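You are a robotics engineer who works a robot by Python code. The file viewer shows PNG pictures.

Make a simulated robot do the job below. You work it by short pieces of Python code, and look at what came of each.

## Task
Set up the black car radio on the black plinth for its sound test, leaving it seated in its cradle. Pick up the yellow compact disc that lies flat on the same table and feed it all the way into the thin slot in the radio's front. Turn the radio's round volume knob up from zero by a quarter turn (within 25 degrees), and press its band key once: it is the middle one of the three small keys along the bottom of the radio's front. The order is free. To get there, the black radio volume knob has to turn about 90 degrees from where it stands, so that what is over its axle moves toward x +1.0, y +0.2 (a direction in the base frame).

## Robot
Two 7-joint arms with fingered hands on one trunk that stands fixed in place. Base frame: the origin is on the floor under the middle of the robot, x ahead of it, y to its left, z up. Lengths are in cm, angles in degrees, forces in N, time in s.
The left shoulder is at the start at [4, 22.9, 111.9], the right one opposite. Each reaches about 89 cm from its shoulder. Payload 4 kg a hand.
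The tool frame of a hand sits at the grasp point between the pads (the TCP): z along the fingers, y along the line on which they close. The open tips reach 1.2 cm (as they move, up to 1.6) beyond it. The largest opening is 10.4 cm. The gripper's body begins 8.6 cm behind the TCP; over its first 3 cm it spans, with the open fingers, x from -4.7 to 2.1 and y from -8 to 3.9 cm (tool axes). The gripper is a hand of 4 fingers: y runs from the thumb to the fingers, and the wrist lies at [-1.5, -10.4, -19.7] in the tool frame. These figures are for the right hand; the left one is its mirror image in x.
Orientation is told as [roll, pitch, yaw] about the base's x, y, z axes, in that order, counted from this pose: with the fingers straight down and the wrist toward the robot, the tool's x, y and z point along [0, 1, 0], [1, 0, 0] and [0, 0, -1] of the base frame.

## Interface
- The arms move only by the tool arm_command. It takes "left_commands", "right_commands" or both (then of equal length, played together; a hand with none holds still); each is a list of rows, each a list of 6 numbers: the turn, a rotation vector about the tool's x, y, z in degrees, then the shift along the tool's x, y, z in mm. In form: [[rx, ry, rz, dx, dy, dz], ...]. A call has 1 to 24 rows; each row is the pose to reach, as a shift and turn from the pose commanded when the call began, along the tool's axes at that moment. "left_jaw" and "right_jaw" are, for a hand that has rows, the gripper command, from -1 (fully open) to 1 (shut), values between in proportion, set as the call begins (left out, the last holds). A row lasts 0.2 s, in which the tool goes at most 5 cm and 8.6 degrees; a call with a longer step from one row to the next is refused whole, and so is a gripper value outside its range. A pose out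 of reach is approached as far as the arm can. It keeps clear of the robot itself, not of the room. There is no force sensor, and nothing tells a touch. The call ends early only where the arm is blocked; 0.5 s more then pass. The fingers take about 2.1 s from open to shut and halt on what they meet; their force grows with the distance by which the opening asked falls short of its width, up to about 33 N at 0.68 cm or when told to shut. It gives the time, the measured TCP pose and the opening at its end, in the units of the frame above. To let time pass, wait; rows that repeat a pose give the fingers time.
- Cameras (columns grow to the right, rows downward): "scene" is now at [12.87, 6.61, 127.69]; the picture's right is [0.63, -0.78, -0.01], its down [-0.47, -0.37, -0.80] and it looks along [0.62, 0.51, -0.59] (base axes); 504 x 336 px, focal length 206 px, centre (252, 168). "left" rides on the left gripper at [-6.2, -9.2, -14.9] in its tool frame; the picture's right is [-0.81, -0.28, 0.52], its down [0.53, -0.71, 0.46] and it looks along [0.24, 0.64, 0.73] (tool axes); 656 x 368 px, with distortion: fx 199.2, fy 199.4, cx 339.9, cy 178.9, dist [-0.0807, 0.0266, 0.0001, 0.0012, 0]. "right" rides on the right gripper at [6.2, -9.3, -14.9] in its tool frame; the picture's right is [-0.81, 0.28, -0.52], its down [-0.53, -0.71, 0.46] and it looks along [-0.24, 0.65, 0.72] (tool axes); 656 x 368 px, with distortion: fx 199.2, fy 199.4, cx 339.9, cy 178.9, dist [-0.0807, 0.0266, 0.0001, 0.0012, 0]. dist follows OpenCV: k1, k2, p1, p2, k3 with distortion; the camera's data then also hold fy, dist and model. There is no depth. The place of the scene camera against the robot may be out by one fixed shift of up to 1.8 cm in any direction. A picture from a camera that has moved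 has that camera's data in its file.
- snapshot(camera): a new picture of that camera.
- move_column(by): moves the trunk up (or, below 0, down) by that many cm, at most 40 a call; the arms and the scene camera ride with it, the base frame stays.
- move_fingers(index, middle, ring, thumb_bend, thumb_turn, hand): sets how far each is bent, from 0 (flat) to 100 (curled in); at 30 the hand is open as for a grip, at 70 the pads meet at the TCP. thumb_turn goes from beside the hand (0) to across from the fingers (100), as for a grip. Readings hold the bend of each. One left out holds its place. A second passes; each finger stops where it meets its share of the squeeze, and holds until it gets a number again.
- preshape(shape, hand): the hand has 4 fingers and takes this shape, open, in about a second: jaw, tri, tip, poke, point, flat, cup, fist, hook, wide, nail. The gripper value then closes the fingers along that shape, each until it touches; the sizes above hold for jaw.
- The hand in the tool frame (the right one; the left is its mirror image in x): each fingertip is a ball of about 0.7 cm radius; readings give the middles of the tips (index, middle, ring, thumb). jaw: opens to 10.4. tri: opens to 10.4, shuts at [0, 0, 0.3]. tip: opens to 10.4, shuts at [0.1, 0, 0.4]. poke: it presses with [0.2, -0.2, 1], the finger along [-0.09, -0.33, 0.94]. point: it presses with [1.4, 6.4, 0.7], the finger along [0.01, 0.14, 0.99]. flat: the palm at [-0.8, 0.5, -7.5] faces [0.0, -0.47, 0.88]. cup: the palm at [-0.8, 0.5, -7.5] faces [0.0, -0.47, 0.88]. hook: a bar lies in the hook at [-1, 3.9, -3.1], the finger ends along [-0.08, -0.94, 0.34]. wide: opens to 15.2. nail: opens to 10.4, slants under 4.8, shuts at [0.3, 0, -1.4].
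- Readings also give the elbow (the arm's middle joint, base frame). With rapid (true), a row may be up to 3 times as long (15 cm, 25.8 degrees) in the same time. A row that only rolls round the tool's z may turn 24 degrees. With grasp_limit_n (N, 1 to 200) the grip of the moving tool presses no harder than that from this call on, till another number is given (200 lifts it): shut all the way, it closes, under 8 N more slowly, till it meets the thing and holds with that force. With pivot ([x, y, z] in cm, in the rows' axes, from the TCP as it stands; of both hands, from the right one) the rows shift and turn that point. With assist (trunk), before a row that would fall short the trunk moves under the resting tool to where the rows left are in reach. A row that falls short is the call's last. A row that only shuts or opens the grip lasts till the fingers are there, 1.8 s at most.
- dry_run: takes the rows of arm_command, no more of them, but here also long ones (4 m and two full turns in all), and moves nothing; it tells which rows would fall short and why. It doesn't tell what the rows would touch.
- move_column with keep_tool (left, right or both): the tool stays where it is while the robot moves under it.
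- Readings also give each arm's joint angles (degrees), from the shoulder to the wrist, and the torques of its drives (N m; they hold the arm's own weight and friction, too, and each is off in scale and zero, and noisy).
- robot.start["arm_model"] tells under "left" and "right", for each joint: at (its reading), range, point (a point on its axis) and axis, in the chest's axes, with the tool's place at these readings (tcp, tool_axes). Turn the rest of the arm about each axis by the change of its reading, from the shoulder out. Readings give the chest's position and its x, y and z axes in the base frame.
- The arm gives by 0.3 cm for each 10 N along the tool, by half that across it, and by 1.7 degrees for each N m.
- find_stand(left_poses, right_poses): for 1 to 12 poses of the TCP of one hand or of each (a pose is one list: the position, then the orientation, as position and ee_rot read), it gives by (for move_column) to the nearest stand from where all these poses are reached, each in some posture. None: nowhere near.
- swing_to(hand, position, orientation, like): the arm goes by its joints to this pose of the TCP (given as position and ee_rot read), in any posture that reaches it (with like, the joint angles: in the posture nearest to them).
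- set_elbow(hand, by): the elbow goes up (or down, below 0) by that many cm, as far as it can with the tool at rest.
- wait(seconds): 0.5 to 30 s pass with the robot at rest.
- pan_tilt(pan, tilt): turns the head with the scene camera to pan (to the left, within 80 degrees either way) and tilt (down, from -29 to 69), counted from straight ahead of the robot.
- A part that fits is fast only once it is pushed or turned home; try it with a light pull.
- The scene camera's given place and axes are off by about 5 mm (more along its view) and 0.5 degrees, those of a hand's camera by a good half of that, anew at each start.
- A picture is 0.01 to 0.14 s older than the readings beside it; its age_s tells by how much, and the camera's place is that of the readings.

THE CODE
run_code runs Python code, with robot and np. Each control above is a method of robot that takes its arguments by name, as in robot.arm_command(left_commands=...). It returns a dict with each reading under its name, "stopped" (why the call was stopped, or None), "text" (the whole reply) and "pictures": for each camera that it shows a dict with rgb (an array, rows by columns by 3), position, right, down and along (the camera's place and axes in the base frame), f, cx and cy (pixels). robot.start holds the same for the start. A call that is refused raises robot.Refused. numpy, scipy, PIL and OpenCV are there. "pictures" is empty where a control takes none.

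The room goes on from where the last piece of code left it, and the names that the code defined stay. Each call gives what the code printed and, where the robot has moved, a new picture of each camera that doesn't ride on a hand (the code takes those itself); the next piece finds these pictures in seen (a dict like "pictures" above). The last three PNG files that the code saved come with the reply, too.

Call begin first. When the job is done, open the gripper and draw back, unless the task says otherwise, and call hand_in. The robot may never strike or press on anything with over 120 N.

Request:
begin()

```text
The code runs in /workdir/runs/start0.
clock: 0.0
left_position: [32.41, 48.99, 113.48]
left_ee_rot: [-0.2, 0.1, 0.1]
left_width: 10.38
left_shape: jaw
left_bend: [30.0, 30.0, 30.0, 30.0, 97.0]
left_fingertips: [[-0.64, 5.86, 0.37], [1.12, 5.88, 0.42], [2.76, 5.99, -0.06], [0.02, -5.98, 0.24]]
left_joint angles: [59.6, 122.9, -33.3, 119.5, 114.1, -69.5, 9.7]
left_joint torques: [0.49, 7.43, 7.29, -2.75, 0.02, 0.62, 0.08]
left_elbow: [-9.84, 52.73, 122.75]
right_position: [45.02, 5.41, 121.78]
right_ee_rot: [-0.1, 0.0, -0.1]
right_width: 10.35
right_shape: jaw
right_bend: [30.0, 30.0, 30.0, 30.0, 97.0]
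right_fingertips: [[0.6, 5.76, 0.25], [-1.13, 5.88, 0.38], [-2.8, 5.92, -0.01], [-0.08, -5.84, 0.18]]
right_joint angles: [131.4, 11.5, -84.1, 94.2, -86.0, 96.4, -96.9]
right_joint torques: [13.76, 3.8, 5.6, -5.26, -0.86, -0.17, 0.19]
right_elbow: [29.59, -26.89, 134.93]
trunk travel left (down, up): [-32.5, 18.2]
chest position: [1.47, 0.02, 111.85]
chest axes: [[0.9999, 0.0, -0.0132], [0.0, 1.0, 0.0], [0.0132, 0.0, 0.9999]]
head pan, tilt: [38.9, 35.9]
at 0 s; pictures: scene
```

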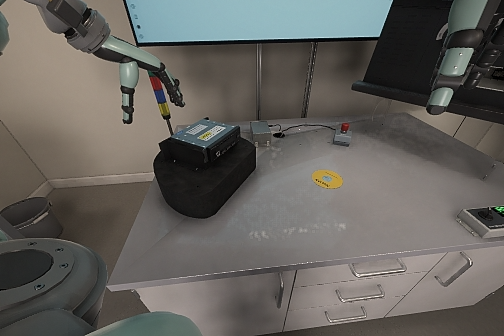

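```python
import numpy as np, cv2, json
from PIL import Image
print(robot.start.keys())
print(robot.start['arm_model'])
def save(p,name,s=1,crop=None):
    im=p['rgb'] if isinstance(p,dict) else p
    if crop: im=im[crop[1]:crop[3],crop[0]:crop[2]]
    im=Image.fromarray(im); im=im.resize((int(im.width*s),int(im.height*s)),Image.BICUBIC); im.save(name)
P={}
for c in ['scene','left','right']:
    r=robot.snapshot(camera=c); P[c]=r['pictures'][c]
    print({k:v for k,v in P[c].items() if k!='rgb'})
save(P['scene'],'s.png',3);save(P['left'],'l.png',2);save(P['right'],'r.png',2)
```

```text
dict_keys(['stopped', 'text', 'clock', 'left_position', 'left_ee_rot', 'left_width', 'left_shape', 'left_bend', 'left_fingertips', 'left_joint angles', 'left_joint torques', 'left_elbow', 'right_position', 'right_ee_rot', 'right_width', 'right_shape', 'right_bend', 'right_fingertips', 'right_joint angles', 'right_joint torques', 'right_elbow', 'trunk travel left (down, up)', 'chest position', 'chest axes', 'head pan, tilt', 'pictures', 'arm_model'])
{'left': {'at': [59.58, 122.89, -33.32, 119.52, 114.1, -69.49, 9.66], 'range': [[-66.0, 170.0], [-23.0, 147.0], [-147.0, 147.0], [2.0, 144.0], [-164.0, 164.0], [-115.0, 115.0], [-172.0, 172.0]], 'point': [[2.52, 15.79, 0.07], [2.52, 22.88, 0.07], [-2.36, 31.56, 2.85], [-11.26, 52.72, 10.84], [-1.79, 53.84, 15.34], [18.4, 50.53, 21.79], [21.82, 50.52, 17.49]], 'axis': [[0.0, -1.0, 0.0], [0.4948, 0.0, 0.869], [0.4718, -0.8397, -0.2687], [0.338, 0.4538, -0.8245], [-0.9411, 0.1542, -0.3009], [-0.1295, -0.9864, -0.1008], [-0.6223, 0.0017, 0.7828]], 'slides': [False, False, False, False, False, False, False], 'tcp': [29.36, 48.98, 2.35], 'tool_axes': [[-0.0019, 1.0, -0.0037], [0.9997, 0.002, 0.0258], [0.0259, -0.0036, -0.9997]]}, 'right': {'at': [131.36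, 11.53, -84.09, 94.24, -85.99, 96.42, -96.89], 'range': [[-66.0, 170.0], [-23.0, 147.0], [-147.0, 147.0], [2.0, 144.0], [-164.0, 164.0], [-115.0, 115.0], [-172.0, 172.0]], 'point': [[2.52, -15.8, 0.07], [2.52, -22.9, 0.07], [10.03, -24.96, 6.86], [27.8, -26.81, 23.35], [30.27, -17.24, 27.01], [30.79, 3.93, 30.45], [34.22, 3.92, 26.15]], 'axis': [[0.0, -1.0, 0.0], [0.6707, 0.0, -0.7417], [0.7268, -0.1998, 0.6571], [-0.6824, -0.1009, 0.724], [0.0245, 0.9867, 0.1605], [-0.7765, 0.1199, -0.6186], [0.6229, -0.0016, -0.7823]], 'slides': [False, False, False, False, False, False, False], 'tcp': [41.76, 5.39, 11.01], 'tool_axes': [[0.001, 1.0, -0.0012], [0.9996, -0.0009, 0.0267], [0.0267, -0.0013, -0.9996]]}}
{'position': array([ 12.87,   6.61, 127.69]), 'right': array([ 0.6279, -0.7783, -0.0083]), 'down': array([-0.4665, -0.3678, -0.8044]), 'along': array([ 0.623 ,  0.5089, -0.594 ]), 'f': 205.5, 'cx': 252.0, 'cy': 168.0, 'age_s': 0.122}
{'position': array([ 23.22,  42.77, 128.28]), 'right': array([-0.2728, -0.8129, -0.5144]), 'down': array([-0.7151,  0.5291, -0.4568]), 'along': array([ 0.6435,  0.2432, -0.7257]), 'f': 199.2, 'cx': 339.9, 'cy': 178.9, 'fy': 199.4, 'dist': array([-0.0807,  0.0266,  0.0001,  0.0012,  0.    ]), 'model': 'radial', 'age_s': 0.109}
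{'position': array([ 35.64,  11.58, 136.63]), 'right': array([ 0.2758, -0.8098,  0.5179]), 'down': array([-0.7132, -0.5336, -0.4546]), 'along': array([ 0.6445, -0.2439, -0.7247]), 'f': 199.2, 'cx': 339.9, 'cy': 178.9, 'fy': 199.4, 'dist': array([-0.0807,  0.0266,  0.0001,  0.0012,  0.    ]), 'model': 'radial', 'age_s': 0.092}
at 0 s; pictures: s.png, l.png, r.png
```

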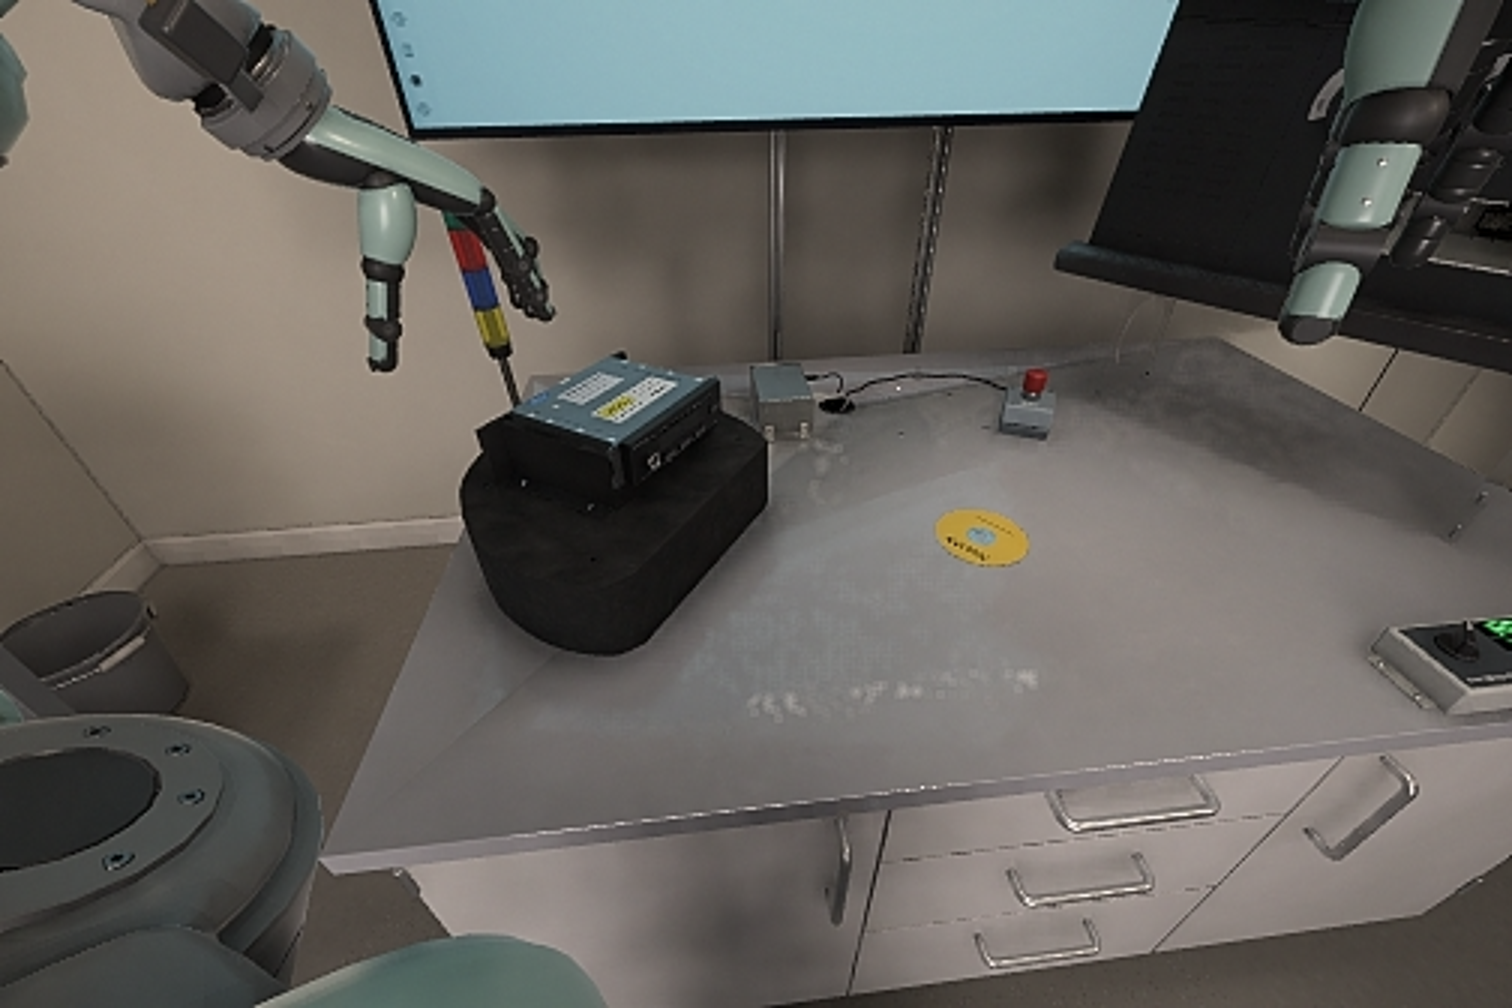

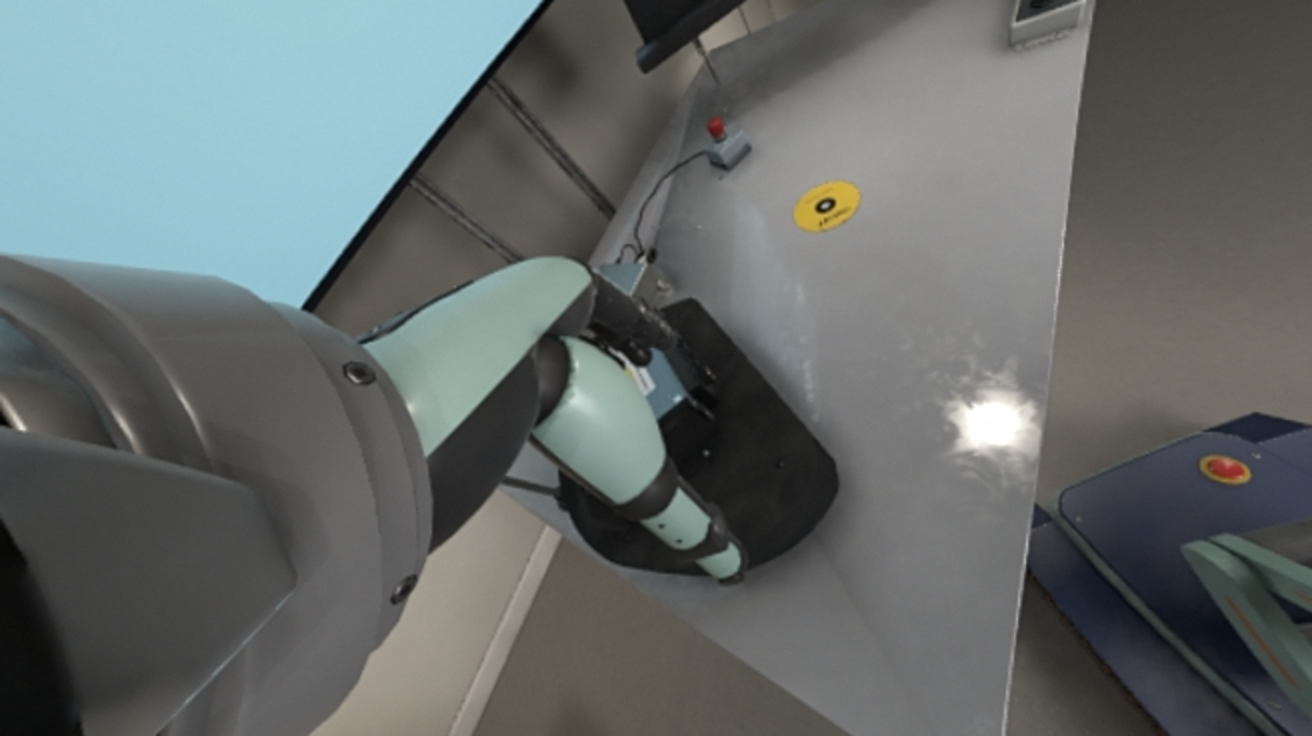

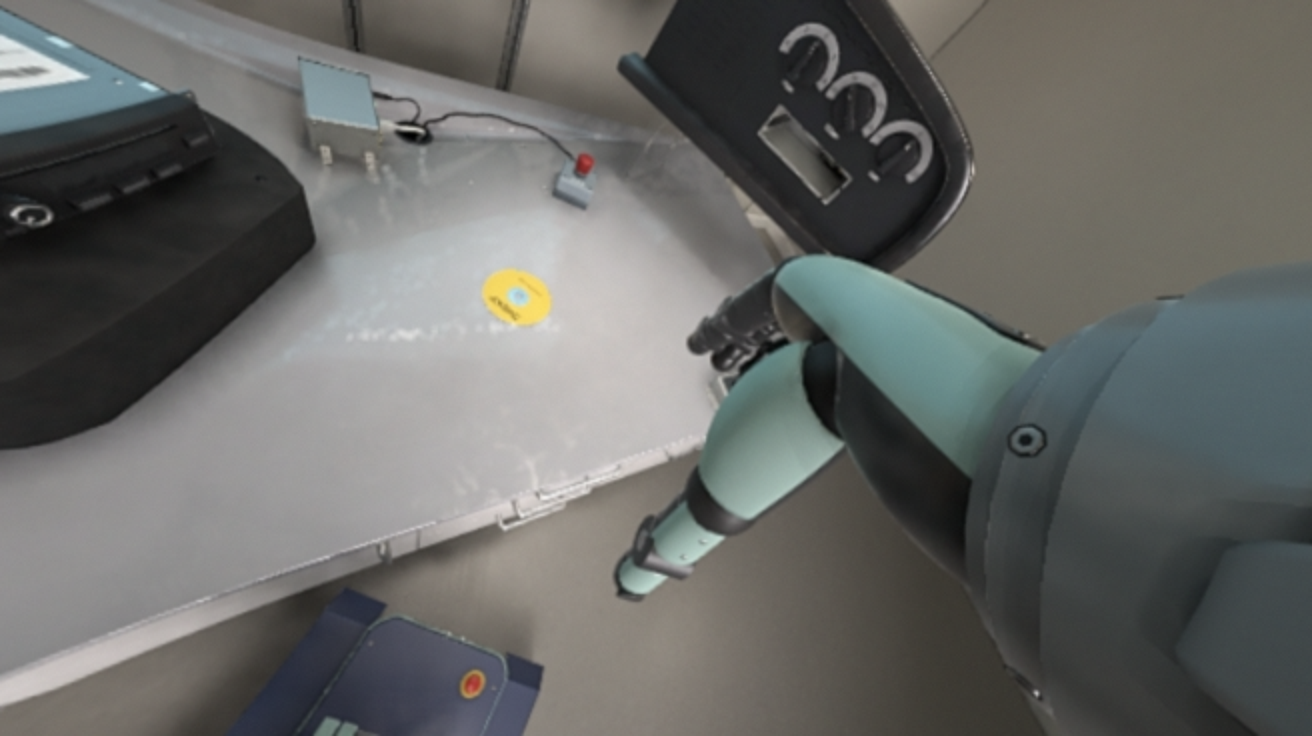

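```python
from scipy.spatial.transform import Rotation as Rot
np.set_printoptions(precision=2,suppress=True,linewidth=160)
def Kd(p):
    K=np.array([[p['f'],0,p['cx']],[0,p.get('fy',p['f']),p['cy']],[0,0,1.]]); d=np.array(p.get('dist',np.zeros(5)),float)
    return K,d
def Rc(p): return np.array([p['right'],p['down'],p['along']]).T
def ray(p,uv):
    K,d=Kd(p)
    x=cv2.undistortPointsIter(np.array([[uv]],float),K,d,None,None,(cv2.TERM_CRITERIA_COUNT|cv2.TERM_CRITERIA_EPS,100,1e-9))[0,0]
    v=Rc(p)@np.array([x[0],x[1],1.]); return np.array(p['position'],float),v/np.linalg.norm(v)
def proj(p,X):
    K,d=Kd(p); X=np.atleast_2d(np.array(X,float))
    Xc=(X-p['position'])@Rc(p)
    return cv2.projectPoints(Xc,np.zeros(3),np.zeros(3),K,d)[0][:,0]
def tri(obs,verbose=True):
    A=np.zeros((3,3));b=np.zeros(3)
    for p,uv in obs:
        o,v=ray(p,uv);M=np.eye(3)-np.outer(v,v);A+=M;b+=M@o
    X=np.linalg.solve(A,b)
    if verbose: print('X',X,'res px',[np.round(proj(p,X)[0]-uv,1).tolist() for p,uv in obs])
    return X
def onz(p,uv,z):
    o,v=ray(p,uv);return o+v*(z-o[2])/v[2]
def onplane(p,uv,P0,n):
    o,v=ray(p,uv);return o+v*((P0-o)@n)/(v@n)
S,L,R=P['scene'],P['left'],P['right']
D=tri([(S,(981/3,536/3)),(L,(826/2,205/2)),(R,(518/2,296/2))])
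tri([(S,(1035/3,375/3)),(L,(715/2,123/2)),(R,(585/2,160/2))])
print('knob');tri([(S,(655/3,462/3)),(R,(30/2,214/2))])
print('radio corner');tri([(S,(718/3,378/3)),(R,(192/2,95/2))])
for uv in [(322,860),(1512,725),(530,378),(1215,340)]:
    print(onz(S,np.array(uv)/3,D[2]))
save(S,'s.png',8,(140,100,280,230))
```

```text
X [81.25 23.73 75.37] res px [[-0.1, -1.0], [0.7, 1.1], [0.7, -0.0]]
X [113.21  29.98  85.35] res px [[0.2, -1.1], [0.4, 1.0], [0.3, 0.4]]
knob
X [49.92 51.77 91.75] res px [[-1.6, -1.2], [9.9, 3.5]]
radio corner
X [66.49 57.14 94.07] res px [[-1.3, -1.0], [5.0, 3.3]]
[ 8.48 48.58 75.37]
[ 84.72 -27.23  75.37]
[ 72.74 113.24  75.37]
[177.41  10.31  75.37]
at 0 s; pictures: s.png
```

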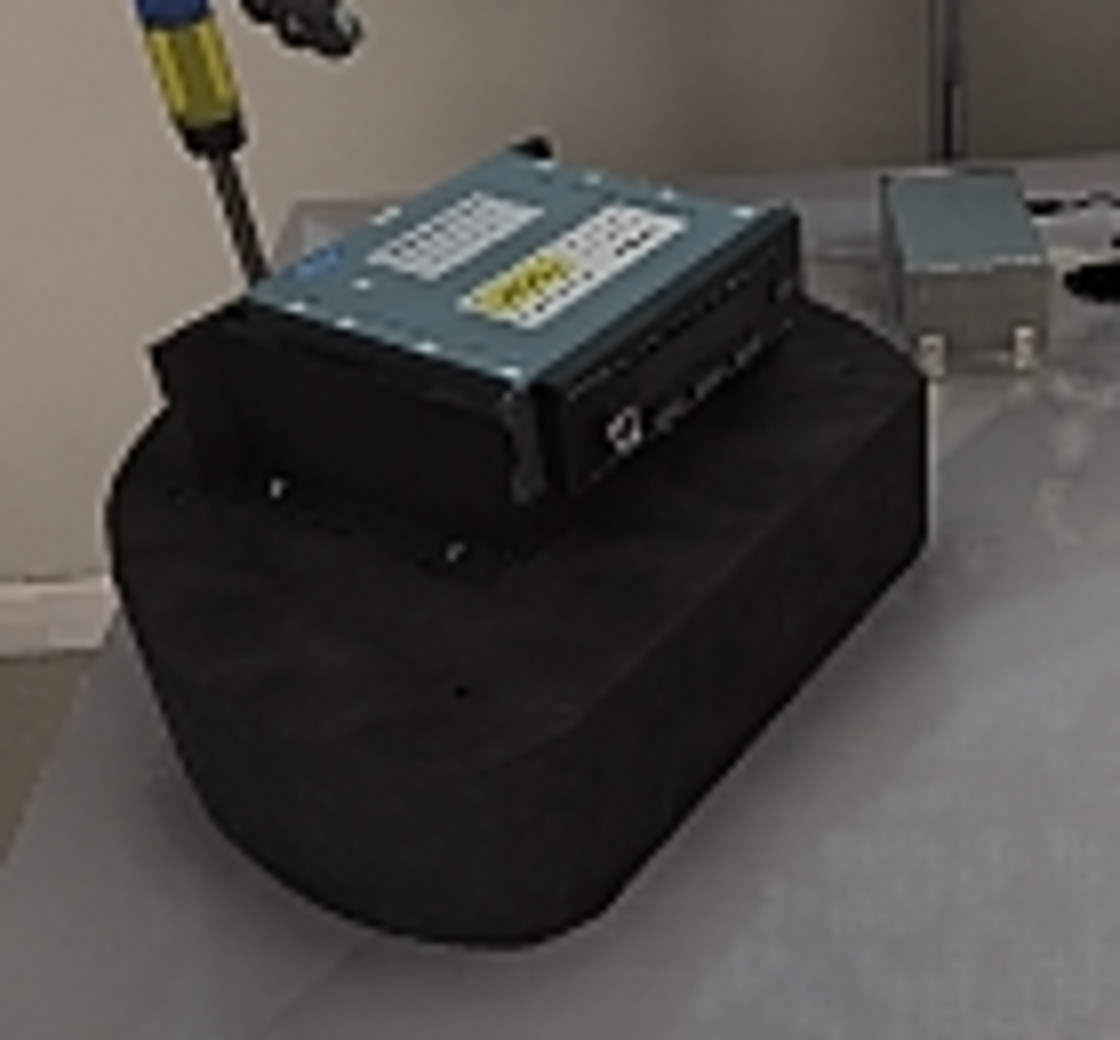

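```python
ims=[]
for pan,tilt in [(0,30),(-35,35),(60,15),(25,5)]:
    r=robot.pan_tilt(pan=pan,tilt=tilt)
    p=r['pictures'].get('scene') or robot.snapshot(camera='scene')['pictures']['scene']
    P[f's{pan}_{tilt}']=p; ims.append(p['rgb']); print(p['position'])
save(np.vstack([np.hstack(ims[:2]),np.hstack(ims[2:])]),'a.png',1.7)
r=robot.pan_tilt(pan=35,tilt=35)
print(r['text'])
```

```text
[ 15.61  -0.   128.75]
[ 13.36  -6.05 127.84]
[ 10.46   9.9  131.76]
[ 15.04   4.78 133.7 ]
clock: 7.7
left_position: [32.33, 48.9, 113.33]
left_ee_rot: [-0.3, 0.2, 0.1]
left_width: 10.38
left_shape: jaw
left_bend: [30.0, 30.0, 30.0, 30.0, 97.0]
left_fingertips: [[-0.64, 5.86, 0.37], [1.12, 5.88, 0.42], [2.76, 5.99, -0.06], [0.02, -5.98, 0.24]]
left_joint angles: [59.6, 122.9, -33.4, 119.7, 114.1, -69.4, 9.8]
left_joint torques: [0.37, 7.31, 7.2, -2.61, -0.01, 0.6, 0.09]
left_elbow: [-9.84, 52.73, 122.75]
right_position: [45.03, 5.38, 121.74]
right_ee_rot: [-0.1, 0.0, -0.1]
right_width: 10.35
right_shape: jaw
right_bend: [30.0, 30.0, 30.0, 30.0, 97.0]
right_fingertips: [[0.6, 5.76, 0.25], [-1.13, 5.88, 0.38], [-2.8, 5.92, -0.01], [-0.08, -5.84, 0.18]]
right_joint angles: [131.3, 11.6, -84.1, 94.3, -86.0, 96.4, -96.9]
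right_joint torques: [12.95, 4.2, 5.65, -5.79, -0.89, -0.23, 0.19]
right_elbow: [29.59, -26.89, 134.93]
trunk travel left (down, up): [-32.5, 18.2]
chest position: [1.47, 0.02, 111.85]
chest axes: [[0.9999, 0.0, -0.0132], [0.0, 1.0, 0.0], [0.0132, 0.0, 0.9999]]
head pan, tilt: [35.1, 35.0]
at 8 s; pictures: scene, a.png
```

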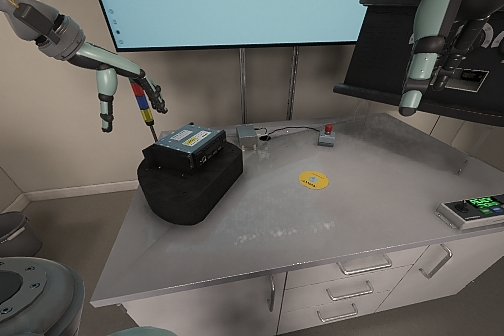

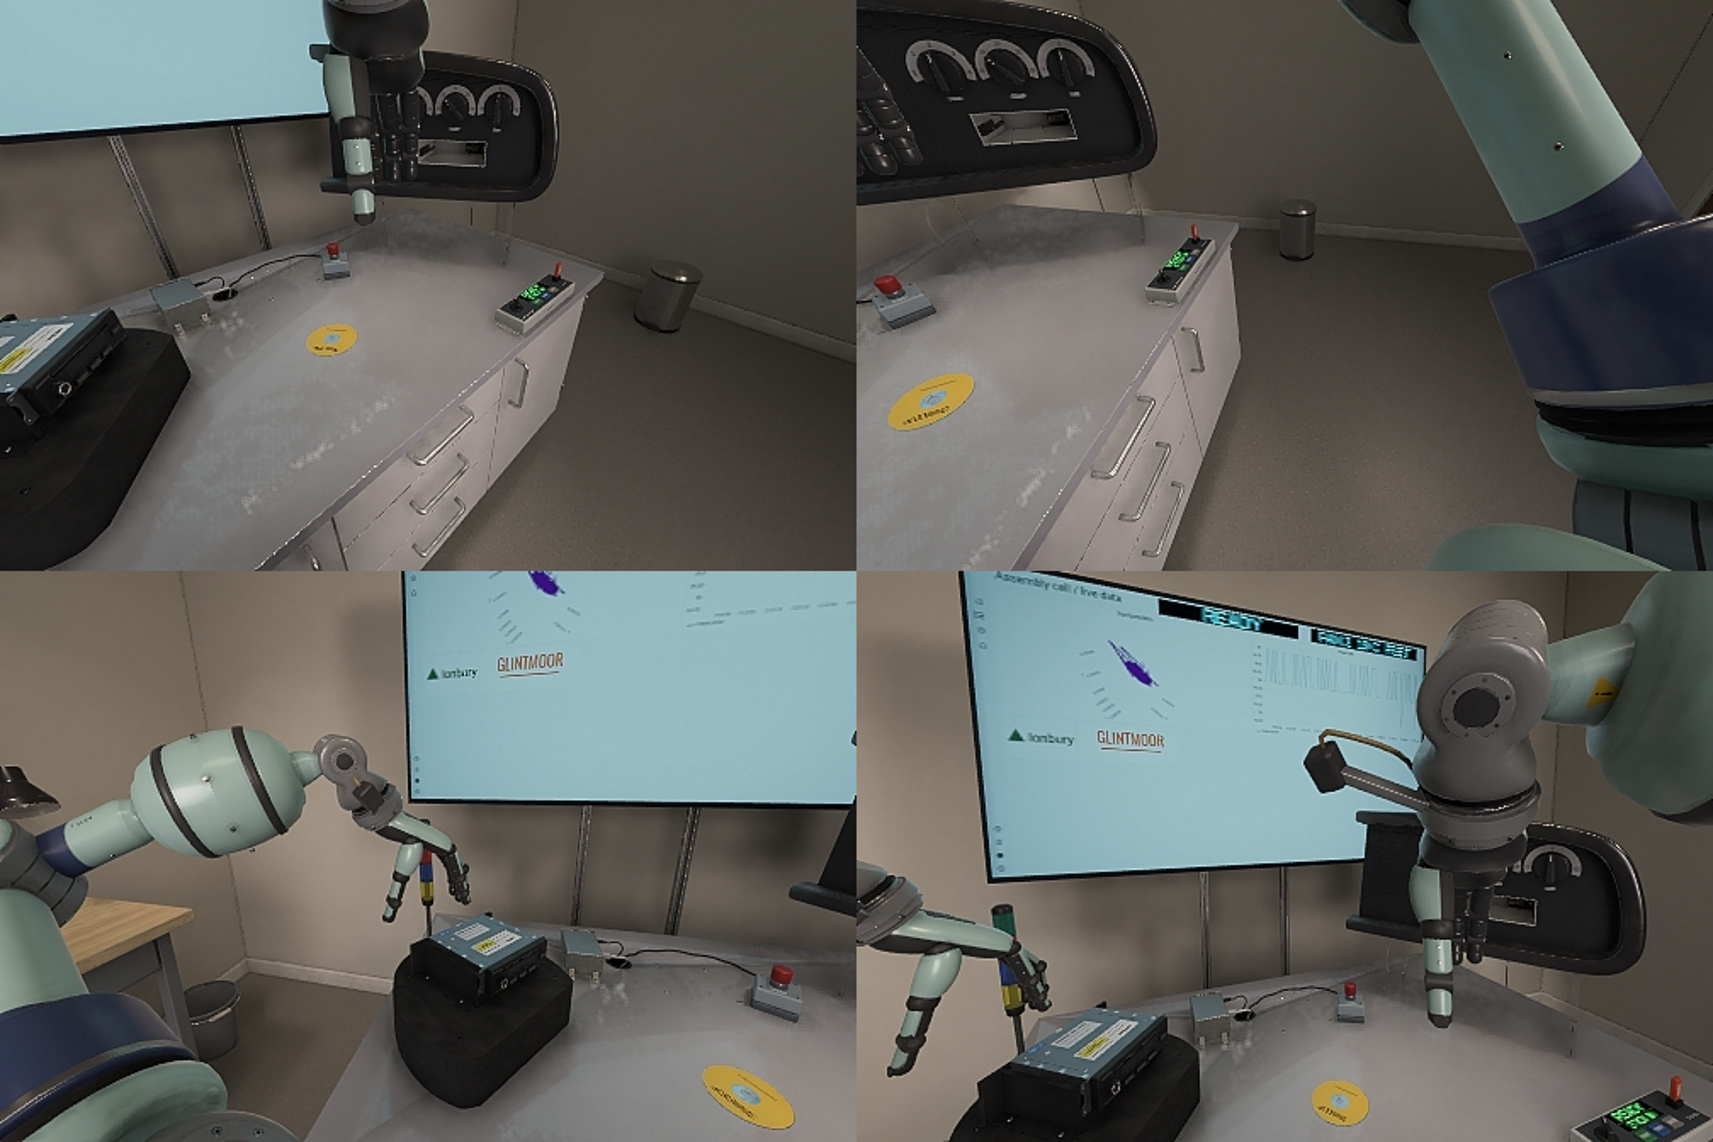

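```python
from scipy.optimize import least_squares
R0=np.array([[0,1,0],[1,0,0],[0,0,-1.]]).T
def e2R(e): return Rot.from_euler('xyz',e,degrees=True).as_matrix()@R0
def R2e(Rm): return Rot.from_matrix(Rm@R0.T).as_euler('xyz',degrees=True)
def unit(v): v=np.array(v,float); return v/np.linalg.norm(v)
def Rzy(z,y):
    z=unit(z); y=np.array(y,float); y=unit(y-z*(y@z)); return np.array([np.cross(y,z),y,z]).T
def rv(axis,deg): return Rot.from_rotvec(unit(axis)*np.radians(deg)).as_matrix()
AM=robot.start['arm_model']
ST=dict(r)
def upd(r):
    for k,v in r.items():
        if k not in('pictures',): ST[k]=v
    return r
def pose(h): return np.array(ST[h+'_position'],float),e2R(ST[h+'_ee_rot'])
def fk(h,q,chest=None,full=False):
    m=AM[h]; C=np.array(ST['chest position'] if chest is None else chest,float); CA=np.array(ST['chest axes']).T
    Rr=np.eye(3); t=np.zeros(3); pts=[]
    for i in range(7):
        a=np.array(m['axis'][i]);p=np.array(m['point'][i])
        pts.append(C+CA@(Rr@p+t))
        Ri=Rot.from_rotvec(unit(a)*np.radians(q[i]-m['at'][i])).as_matrix()
        t=Rr@(p-Ri@p)+t; Rr=Rr@Ri
    pos=C+CA@(Rr@np.array(m['tcp'])+t); Rm=CA@Rr@np.array(m['tool_axes']).T
    return (pos,Rm,np.array(pts)) if full else (pos,Rm)
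for h in ['left','right']:
    p,Rm,pts=fk(h,ST[h+'_joint angles'],full=True); print(p,R2e(Rm),pose(h)[0]); print(pts)
def ik(h,p,Rm,q0,chest=None,w=0.002,margin=3):
    rg=np.array(AM[h]['range']); q0=np.clip(q0,rg[:,0]+margin+.1,rg[:,1]-margin-.1)
    def f(q):
        pp,RR=fk(h,q,chest)
        return np.r_[pp-p,Rot.from_matrix(RR@Rm.T).as_rotvec()*20,w*(q-q0)]
    s=least_squares(f,q0,bounds=(rg[:,0]+margin,rg[:,1]-margin),max_nfev=60)
    return s.x,np.linalg.norm(s.fun[:6])
def iks(h,p,Rm,chest=None,n=12,seed=0):
    rg=np.array(AM[h]['range']); rs=np.random.RandomState(seed); out=[]
    for i in range(n):
        q,e=ik(h,p,Rm,rs.uniform(rg[:,0],rg[:,1]),chest,w=0.0005)
        if e<0.3: out.append(q)
    return out
A=P['s0_30'];B=P['s-35_35']
print('dash corner');tri([(S,(1060/3,258/3)),(R,(622/2,65/2)),(L,(640/2,62/2))])
print('radio');
tri([(S,(655/3,462/3)),(A,(65/1.7,387/1.7)),(R,(30/2,214/2))])
```

```text
[ 30.86  48.9  113.73] [-0.28 -0.68  0.1 ] [ 32.33  48.9  113.33]
[[  3.99  15.81 111.89]
 [  3.99  22.9  111.89]
 [ -0.85  31.58 114.73]
 [ -9.65  52.74 122.83]
 [ -0.11  53.84 127.19]
 [ 20.17  50.48 133.32]
 [ 23.53  50.47 128.97]]
[ 43.39   5.37 122.27] [-0.06 -0.73 -0.05] [ 45.03   5.38 121.74]
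[[  3.99 -15.78 111.89]
 [  3.99 -22.88 111.89]
 [ 11.59 -24.95 118.57]
 [ 29.6  -26.83 134.8 ]
 [ 32.12 -17.26 138.42]
 [ 32.69   3.91 141.86]
 [ 36.06   3.9  137.51]]
dash corner
X [131.48  35.52  99.  ] res px [[0.2, -1.4], [0.4, -0.9], [1.6, 2.0]]
radio
X [50.18 51.6  91.57] res px [[-0.6, -0.9], [-4.1, 0.7], [15.2, 4.5]]
at 8 s; pictures: none, as the robot has not moved
```

```python
_fk0=fk
TILT=Rot.from_rotvec([0,0.0135,0]).as_matrix()
def fk(h,q,chest=None,full=False):
    o=_fk0(h,q,chest,True)
    return (TILT@o[0],TILT@o[1],o[2]) if full else (TILT@o[0],TILT@o[1])
def show(h,p,Rm,dz=0,n=10):
    ch=np.array(ST['chest position'])+[0,0,dz]
    sols=iks(h,np.array(p,float),Rm,ch,n)
    sols.sort(key=lambda q:fk(h,q,ch,True)[2][3][2])
    for q in sols: print('  q',np.round(q),'elbow',fk(h,q,ch,True)[2][3].round(0),'wrist',fk(h,q,ch,True)[2][5].round(0))
    return sols
print('right rest');show('right',[35,-40,100],e2R([0,0,0]))
nin=unit([-0.2,1,0])
print('insert');show('left',[59,44,93],Rzy(nin,[0,0,-1]))
print('pick');show('left',[53,2,75.5],Rzy([1,1,0],[0,0,-1]),-15)
print('drag');show('left',[81,23.7,75.5],e2R([0,0,0]),-20)
```

```text
right rest
  q [   5.   56.   39.  141.   72. -112.   27.] elbow [  8. -53.  95.] wrist [ 23. -42. 120.]
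  q [   3.   57.   40.  141. -107.  111. -152.] elbow [  7. -53.  95.] wrist [ 23. -42. 120.]
  q [ -13.   65.   48.  141. -103.   99. -149.] elbow [  3. -55.  99.] wrist [ 23. -42. 120.]
  q [  58.  115.  -47.  141.  -93.   56. -143.] elbow [ -6. -55. 120.] wrist [ 23. -42. 120.]
  q [  23.  141.  -35.  141.  -83.   21. -144.] elbow [ -4. -46. 137.] wrist [ 23. -42. 120.]
insert
  q [ 53.   2.   1.  63. 122. 112.  75.] elbow [33. 24. 93.] wrist [ 63.  25. 104.]
  q [  54.   -6.   15.   63.  -72. -104. -109.] elbow [33. 20. 94.] wrist [ 63.  25. 104.]
  q [  62.  -20.   45.   63. -100.  -87. -110.] elbow [34. 13. 98.] wrist [ 63.  25. 104.]
  q [ 62. -20.  45.  63.  80.  87.  70.] elbow [34. 13. 98.] wrist [ 63.  25. 104.]
  q [  90.   31. -106.   63. -122.  112.  129.] elbow [ 35.  38. 111.] wrist [ 63.  25. 104.]
pick
  q [  92.   -5. -109.   90. -123.  112.  138.] elbow [38. 17. 97.] wrist [ 39. -13.  86.]
drag
  q [ 81.   6. -17.  29.  17. -70.   3.] elbow [38. 26. 89.] wrist [69. 25. 96.]
  q [ 82.  -4.  27.  29. -23. -70.  -9.] elbow [38. 22. 90.] wrist [69. 25. 96.]
  q [ 82.  -6.  33.  29. 152.  69. 169.] elbow [38. 21. 90.] wrist [69. 25. 96.]
  q [  85.   13.  -52.   29. -132.   65. -169.] elbow [38. 28. 91.] wrist [69. 25. 96.]
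  q [  85.   13.  -52.   29. -132.   65. -169.] elbow [38. 28. 91.] wrist [69. 25. 96.]
  q [ 87. -10.  59.  29. -51. -65. -17.] elbow [38. 20. 91.] wrist [69. 25. 96.]
  q [  90.   15.  -72.   29. -115.   61. -166.] elbow [38. 29. 93.] wrist [69. 25. 96.]
  q [ 101.   14. -121.   29.  -69.   49. -165.] elbow [38. 29. 97.] wrist [69. 25. 96.]
  q [103.  -8. 135.  29.  57.  47. 162.] elbow [38. 20. 98.] wrist [69. 25. 96.]
at 8 s; pictures: none, as the robot has not moved
```

```python
def rows_for(h,targets,base=None):
    p0,Rb=pose(h) if base is None else base
    return [list(np.degrees(Rot.from_matrix(Rb.T@Rm).as_rotvec()))+list(10*Rb.T@(p-p0)) for p,Rm in targets]
def interp(a,b,step=3.,ang=6.):
    p0,Ra=a;p1,Rb=b; w=Rot.from_matrix(Rb@Ra.T).as_rotvec()
    n=max(1,int(np.ceil(max(np.linalg.norm(p1-p0)/step,np.degrees(np.linalg.norm(w))/ang))))
    return [(p0+(p1-p0)*k/n,Rot.from_rotvec(w*k/n).as_matrix()@Ra) for k in range(1,n+1)]
def rep(h):
    print(h,ST[h+'_position'],ST[h+'_ee_rot'],'w',ST[h+'_width'],'q',ST[h+'_joint angles'],'elb',ST[h+'_elbow'],'stop',ST['stopped'])
sols=show('right',[50,-45,100],e2R([0,-40,0]))
```

```text
q [ 26.   9.  47. 130.  40. -92. -27.] elbow [ 21. -30.  82.] wrist [ 28. -46. 109.]
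  q [  -9.   46.   35.  130. -132.   54. -169.] elbow [  3. -49.  89.] wrist [ 28. -46. 109.]
  q [ -9.  46.  35. 130.  48. -54.  11.] elbow [  3. -49.  89.] wrist [ 28. -47. 109.]
  q [-20.  57.  37. 130.  45. -44.  23.] elbow [  0. -53.  95.] wrist [ 28. -47. 109.]
  q [  61.  -13.   72.  130.   13. -112.  -67.] elbow [ 34. -18.  96.] wrist [ 28. -46. 109.]
  q [ 110.  106. -112.  130. -156.   28. -117.] elbow [ -2. -57. 109.] wrist [ 28. -46. 109.]
  q [ 67. 105. -77. 130.   4. -25.  90.] elbow [ -1. -57. 115.] wrist [ 28. -46. 109.]
  q [ 99. -14. 104. 130. 161. 110.  69.] elbow [ 38. -17. 117.] wrist [ 28. -46. 109.]
at 8 s; pictures: none, as the robot has not moved
```

```python
try:
    r=upd(robot.swing_to(hand='right',position=[50,-45,105],orientation=[0,-40,0],like=[10,40,20,125,-125,65,-169]))
    rep('right')
except robot.Refused as e: print(e)
```

```text
right [50.02, -45.0, 105.0] [0.1, -39.6, -0.4] w 10.38 q [59.3, 107.5, -61.5, 129.7, -157.5, 24.7, -102.1] elb [-1.86, -56.64, 117.08] stop None
at 13 s; pictures: scene
```

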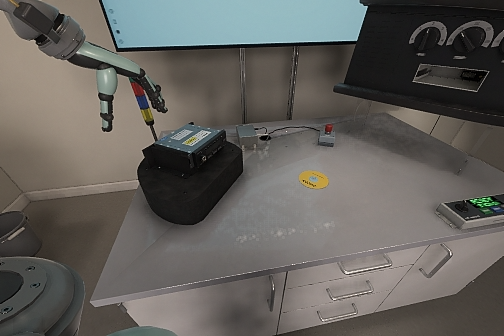

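```python
def c8(u,v): return np.array([140+u/8-0.5,100+v/8-0.5])
b=onz(S,c8(927,545),75.4);print('plinth FR bottom',b)
o,v=ray(S,c8(927,375)); t=(b[:2]-o[:2])@v[:2]/(v[:2]@v[:2]);print('top',o+v*t)
zt=(o+v*t)[2]
for uv in [(927,375),(575,725),(480,770),(300,720),(115,520),(460,692),(848,370),(455,550),(277,487)]: print(uv,onz(S,c8(*uv),zt))
print('bottom',onz(S,c8(605,912),75.4))
for uv in [(795,205),(560,385),(245,295),(520,150)]: print(uv,onz(S,c8(*uv),94.3))
print(tri([(S,c8(848,370)),(R,(261/2,178/2))]))
print(tri([(S,c8(460,692)),(L,(780/2,464/2))]))
```

```text
plinth FR bottom [68.82 50.44 75.4 ]
top [68.81 50.45 85.92]
(927, 375) [68.81 50.45 85.92]
(575, 725) [40.47 44.94 85.92]
(480, 770) [36.7  45.85 85.92]
(300, 720) [34.22 53.28 85.92]
(115, 520) [36.87 70.88 85.92]
(460, 692) [38.99 49.81 85.92]
(848, 370) [66.76 53.87 85.92]
(455, 550) [44.75 57.28 85.92]
(277, 487) [42.83 67.47 85.92]
bottom [40.49 45.09 75.4 ]
(795, 205) [66.23 56.45 94.3 ]
(560, 385) [48.01 52.63 94.3 ]
(245, 295) [44.67 69.23 94.3 ]
(520, 150) [62.52 71.97 94.3 ]
X [67.62 54.89 85.3 ] res px [[-0.5, -0.3], [1.2, 0.7]]
[67.62 54.89 85.3 ]
X [39.82 50.73 85.05] res px [[0.7, -0.5], [0.3, 1.2]]
[39.82 50.73 85.05]
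at 13 s; pictures: none, as the robot has not moved
```

```python
def box_d(X,c,ax,half):
    l=np.abs((X-c)@ax)-half
    return np.linalg.norm(np.maximum(l,0),axis=-1)+np.minimum(l.max(-1),0)
UR=unit([0.979,0.205,0]);NI=unit([-0.205,0.979,0]);EZ=np.array([0,0,1.])
TN=unit([0.705,0.709,0]);TU=unit([0.709,-0.705,0])
FC=np.array([57.1,54.5,91.4])
BOX={'table':(np.array([8.5,48.6,37.7])+TN*45+TU*75,np.array([TU,TN,EZ]).T,np.array([75,45,37.7])),
     'plinth':(np.array([54.7,47.7,80.3])+NI*16,np.array([UR,NI,EZ]).T,np.array([20,16,5.])),
     'radio':(FC+NI*9.5-EZ*1.5,np.array([UR,NI,EZ]).T,np.array([10,10.5,4.6]))}
def spheres(h,q,chest=None,opn=1.):
    p,Rm,pts=fk(h,q,chest,True); sx=1 if h=='right' else -1
    loc=[((6.2,-9.2,-14.9),2.6,'cam'),((-1.5,-10.4,-19.7),5,'wrist'),((-1.5,-7,-15.5),4.5,'flange'),((-1.3,-3,-11),3.5,'palm'),((-1.3,0.5,-8.5),3.3,'palm2'),
         ((0,-4.5,-7),2,'th0'),((0,-1-5*opn,0.2),.9,'th')]
    for x in(0.6,-1.1,-2.8): loc+=[((x,0.8+5.1*opn,0.3),.9,'f'),((x*1.2,3.3+2.8*opn,-3.5),1.2,'f1')]
    out=[(p+Rm@(np.array(l)*[sx,1,1]),r_,n) for l,r_,n in loc]
    el,wr=pts[3],p+Rm@np.array([-1.5*sx,-10.4,-19.7])
    for t,r_ in[(0,6),(.25,5),(.5,7),(.7,7)]: out.append((el+(wr-el)*t,r_,'fore%g'%t))
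    return out
def clear(h,q,chest=None,opn=1.,skip=()):
    best=(1e9,)
    for c,r_,n in spheres(h,q,chest,opn):
        if n in skip: continue
        for k,b in BOX.items():
            d=box_d(c,*b)-r_
            if d<best[0]: best=(round(float(d),1),n,k)
    return best
def jpath(h,q1,n=12,opn=1):
    q0=np.array(ST[h+'_joint angles'])
    for t in np.linspace(0,1,n+1):
        q=q0+(np.array(q1)-q0)*t; print(fk(h,q)[0].round(0),clear(h,q,opn=opn))
Rv=Rzy([0.3,1,0],[0,0,-1])
sols=show('left',[58,33,104],Rv,n=20)
```

```text
q [  48.  -11.   -4.   95.  -65. -112. -140.] elbow [31. 16. 92.] wrist [ 52.  14. 115.]
  q [  48.  -11.   -4.   95.  -65. -112. -140.] elbow [31. 16. 92.] wrist [ 52.  14. 115.]
  q [  48.  -11.   -4.   95.  -65. -112. -140.] elbow [31. 16. 92.] wrist [ 52.  14. 115.]
  q [ 48. -11.  -4.  95. 115. 112.  40.] elbow [31. 16. 92.] wrist [ 52.  14. 115.]
  q [ 48. -11.  -4.  95. 115. 112.  40.] elbow [31. 16. 92.] wrist [ 52.  14. 115.]
  q [  48.  -13.   -2.   95.  -67. -111. -141.] elbow [31. 15. 92.] wrist [ 52.  14. 115.]
  q [  48.  -20.    5.   95.  -74. -103. -144.] elbow [30. 11. 93.] wrist [ 52.  14. 115.]
  q [  48.  -20.    5.   95.  -74. -103. -144.] elbow [30. 11. 93.] wrist [ 52.  14. 115.]
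  q [ 48. -20.   5.  95. 106. 103.  36.] elbow [30. 11. 93.] wrist [ 52.  14. 115.]
  q [ 48. -20.   5.  95. 106. 103.  36.] elbow [30. 11. 93.] wrist [ 52.  14. 115.]
  q [ 48. -20.   5.  95. 106. 103.  36.] elbow [30. 11. 93.] wrist [ 52.  14. 115.]
  q [ 110.   31. -113.   95. -115.  112.  128.] elbow [ 33.  38. 121.] wrist [ 52.  14. 115.]
at 13 s; pictures: none, as the robot has not moved
```

```python
CAML=np.array([-6.2,-9.2,-14.9])
Rv=Rzy(NI,UR)
cam=FC-22*NI-5*UR+7*EZ
pv=cam-Rv@CAML;print(pv,R2e(Rv))
sols=show('left',pv,Rv,n=14)
def track(h,path,q0=None,chest=None,opn=1,pr=True,skip=()):
    q=np.array(ST[h+'_joint angles'] if q0 is None else q0,float)
    for i,(p,Rm) in enumerate(path):
        q,e=ik(h,p,Rm,q,chest,w=0.01)
        if pr: print(p.round(0),q.round(0),round(e,2),clear(h,q,chest,opn,skip))
    return q
path=interp(pose('left'),(pv,Rv),step=4,ang=12)
track('left',path)
d=robot.dry_run(left_commands=rows_for('left',interp(pose('left'),(pv,Rv))));print(d['text'])
```

```text
[ 62.67  48.41 104.6 ] [90.    0.   11.83]
  q [ 42.   1.   6.  89. 109.  65. 135.] elbow [29. 24. 89.] wrist [ 55.  27. 107.]
  q [ 42.   9.  -3.  89. -65. -73. -42.] elbow [29. 28. 89.] wrist [ 55.  27. 107.]
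  q [ 43.  14.  -8.  89. -60. -78. -39.] elbow [29. 30. 89.] wrist [ 55.  27. 107.]
  q [ 45.  23. -19.  89. -51. -86. -33.] elbow [29. 35. 91.] wrist [ 55.  27. 107.]
  q [ 49. -19.  30.  89. -91. -43. -49.] elbow [31. 13. 92.] wrist [ 55.  27. 107.]
  q [ 52.  34. -37.  89. -38. -96. -24.] elbow [29. 40. 95.] wrist [ 55.  27. 107.]
  q [ 53.  35. -39.  89. -37. -97. -23.] elbow [29. 41. 96.] wrist [ 55.  27. 107.]
  q [ 61.  41. -55.  89. 154. 102. 166.] elbow [ 29.  44. 100.] wrist [ 55.  27. 107.]
  q [ 106.   42. -124.   89. -161.  104. -157.] elbow [ 31.  44. 118.] wrist [ 55.  27. 107.]
[ 36.  49. 112.] [ 46. 120. -23. 122. 101. -68.  17.] 0.01 (17.4, 'f', 'radio')
[ 40.  49. 111.] [ 27. 122. -10. 123.  89. -67.  25.] 0.02 (15.4, 'f', 'radio')
[ 44.  49. 110.] [  8. 128.  -0. 123.  79. -65.  35.] 0.01 (14.1, 'f', 'radio')
[ 48.  49. 109.] [ -7. 136.   6. 121.  70. -66.  44.] 0.01 (13.1, 'f', 'radio')
[ 51.  49. 108.] [-21. 144.  10. 116.  64. -70.  50.] 0.01 (12.2, 'f', 'radio')
[ 55.  49. 107.] [-35. 144.  19. 109.  55. -82.  48.] 0.01 (11.4, 'f', 'radio')
[ 59.  48. 106.] [-50. 144.  29. 100.  45. -93.  42.] 0.02 (10.8, 'f', 'radio')
[ 63.  48. 105.] [-63. 144.  39.  90.  31. -99.  34.] 0.52 (10.3, 'f', 'radio')
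every row is in reach
left fingertips at the last pose, as now bent (base frame): [[68.1, 49.8, 104.2], [68.2, 49.9, 105.9], [68.4, 49.6, 107.6], [56.7, 47.3, 104.7]]
at 13 s; pictures: scene
```

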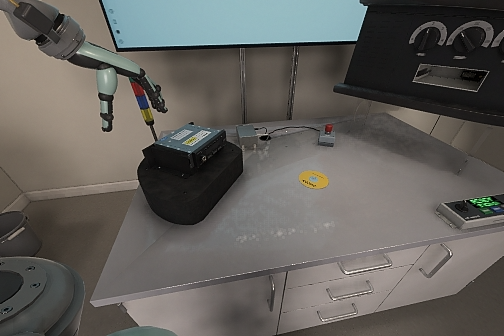

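```python
pv1=pv-8*NI+6*EZ
q1,e=ik('left',pv1,Rv,[45,20,-15,89,-55,-82,-35]);print(q1,e)
jpath('left',q1)
```

```text
[ 53.42  11.25 -19.94  85.04 -59.36 -89.63 -40.78] 0.00023865171699861344
[ 32.  49. 113.] (19.7, 'f', 'radio')
[ 37.  52. 112.] (17.5, 'f', 'radio')
[ 42.  55. 112.] (16.4, 'f', 'radio')
[ 47.  57. 112.] (16.3, 'f', 'radio')
[ 51.  58. 112.] (15.6, 'th', 'radio')
[ 55.  58. 112.] (15.5, 'th', 'radio')
[ 59.  58. 112.] (15.5, 'th', 'radio')
[ 62.  57. 111.] (15.1, 'fore0.5', 'radio')
[ 64.  55. 111.] (11.8, 'fore0', 'plinth')
[ 65.  53. 111.] (8.8, 'fore0', 'plinth')
[ 66.  49. 111.] (7.0, 'fore0', 'plinth')
[ 65.  45. 110.] (8.1, 'fore0', 'plinth')
[ 64.  41. 111.] (11.6, 'fore0', 'plinth')
at 13 s; pictures: none, as the robot has not moved
```

```python
r=upd(robot.swing_to(hand='left',position=list(pv1),orientation=list(R2e(Rv)),like=list(q1)));rep('left')
def snap(c): return robot.snapshot(camera=c)['pictures'][c]
def gam(im,g=0.6): return (255*(im/255.)**g).astype(np.uint8)
V=[snap('left')];save(gam(V[0]['rgb']),'l.png',2)
```

```text
left [64.31, 40.68, 110.6] [89.9, 0.1, 11.9] w 10.38 q [86.2, 36.2, -82.1, 85.2, -6.1, -113.3, -5.2] elb [33.69, 40.79, 110.14] stop None
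at 18 s; pictures: scene, l.png
```

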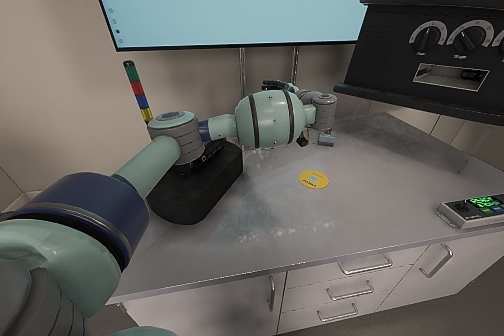

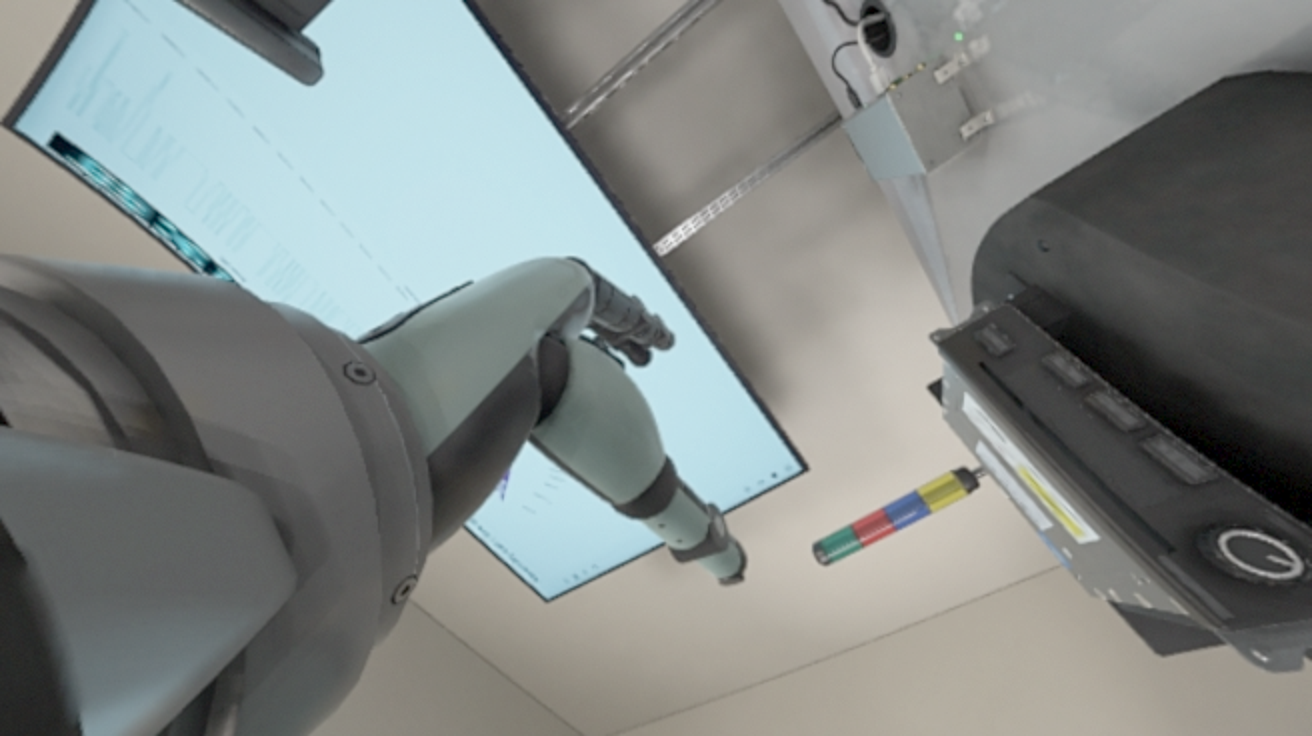

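```python
def go(h,p,Rm=None,step=3.,ang=6.,jaw=None,hold=0,pr=True,**kw):
    cur=CMD.get(h) or pose(h)
    Rm=cur[1] if Rm is None else Rm
    path=interp(cur,(np.array(p,float),Rm),step,ang); path+=[path[-1]]*hold
    return play(h,path,jaw=jaw,pr=pr,**kw)
CMD={}
def play(h,path,jaw=None,pr=True,**kw):
    while path:
        seg,path=path[:24],path[24:]
        base=CMD.get(h) or pose(h)
        a={h+'_commands':[[float(x) for x in row] for row in rows_for(h,seg,base)]}
        if jaw is not None: a[h+'_jaw']=jaw
        r=upd(robot.arm_command(**a,**kw))
        CMD[h]=seg[-1]
        if r['stopped']:
            print('STOPPED',r['stopped']); CMD.pop(h); break
    if h in CMD:
        p,Rm=pose(h); dp=p-CMD[h][0]; da=np.degrees(Rot.from_matrix(Rm@CMD[h][1].T).as_rotvec())
        if pr: print('err',dp,da)
        if np.linalg.norm(dp)>1 or np.linalg.norm(da)>3: print('LARGE ERR',dp,da,r['text'][:300])
    if pr: rep(h)
    return r
def ortho(p,O,U,W,ur,wr,s=50,g=0.6):
    us=np.arange(ur[0],ur[1],1/s);ws=np.arange(wr[1],wr[0],-1/s)
    uu,ww=np.meshgrid(us,ws);X=O+uu[...,None]*U+ww[...,None]*W
    Xc=(X.reshape(-1,3)-p['position'])@Rc(p);K,d=Kd(p)
    x=Xc[:,0]/Xc[:,2];y=Xc[:,1]/Xc[:,2];r2=x*x+y*y;f=1+d[0]*r2+d[1]*r2*r2
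    xd=x*f+2*d[2]*x*y+d[3]*(r2+2*x*x);yd=y*f+d[2]*(r2+2*y*y)+2*d[3]*x*y
    mx=(K[0,0]*xd+K[0,2]+PO).reshape(uu.shape).astype(np.float32);my=(K[1,1]*yd+K[1,2]+PO).reshape(uu.shape).astype(np.float32)
    im=gam(cv2.remap(p['rgb'],mx,my,cv2.INTER_CUBIC),g).copy()
    for u in range(int(np.ceil(ur[0])),int(ur[1])+1):
        x=int(round((u-ur[0])*s));cv2.line(im,(x,0),(x,8),(255,0,0),1);cv2.putText(im,str(u),(x+2,20),0,.4,(255,0,0),1)
    for w in range(int(np.ceil(wr[0])),int(wr[1])+1):
        y=int(round((wr[1]-w)*s));cv2.line(im,(0,y),(8,y),(255,0,0),1);cv2.putText(im,str(w),(10,y+4),0,.4,(255,0,0),1)
    return im
PO=0.0
def campose(cam,Rm): return cam-Rm@CAML,Rm
Rv2=rv(EZ,20)@Rv
t1=campose(FC-17*NI-1*UR+4*EZ,Rv2)
track('left',interp(pose('left'),t1,5,10))
go('left',*t1);V.append(snap('left'))
t2=campose(FC-16*NI-7*UR+4*EZ,Rv)
track('left',interp(pose('left'),t2,5,10))
go('left',*t2);V.append(snap('left'))
save(np.vstack([ortho(v,FC,UR,EZ,(-12,12),(-4.5,4.5)) for v in V]),'o.png')
save(np.vstack([gam(v['rgb']) for v in V[1:]]),'l.png',2)
```

```text
[ 63.  44. 108.] [  75.   37.  -68.   83.  -19. -112.  -12.] 0.04 (14.2, 'fore0', 'plinth')
[ 62.  48. 106.] [  72.   39.  -67.   81.  -19. -112.   -9.] 0.0 (11.2, 'f', 'radio')
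[ 61.  52. 104.] [  70.   41.  -66.   77.  -20. -111.   -6.] 0.0 (7.9, 'f', 'radio')
[ 60.  55. 102.] [  68.   42.  -66.   72.  -19. -110.   -3.] 0.0 (5.2, 'f1', 'radio')
err [-0.09 -0.01 -0.03] [ 0.36 -0.01 -0.23]
left [59.47, 55.16, 101.57] [90.3, -0.2, 31.6] w 10.38 q [76.2, 44.0, -80.8, 72.0, -8.2, -112.0, 4.4] elb [30.41, 44.78, 106.22] stop None
[ 59.  55. 102.] [  75.   50.  -81.   84.   -8. -108.    5.] 0.01 (5.4, 'f1', 'radio')
[ 59.  54. 102.] [  74.   55.  -82.   94.   -9. -103.    5.] 0.01 (5.6, 'f', 'radio')
err [-0.09 -0.05  0.09] [ 0.1   0.02 -0.13]
left [59.39, 53.82, 101.69] [90.1, 0.0, 11.7] w 10.38 q [76.2, 55.6, -83.8, 94.2, -7.4, -103.2, 5.4] elb [25.24, 49.63, 107.03] stop None
at 21 s; pictures: scene, o.png, l.png
```

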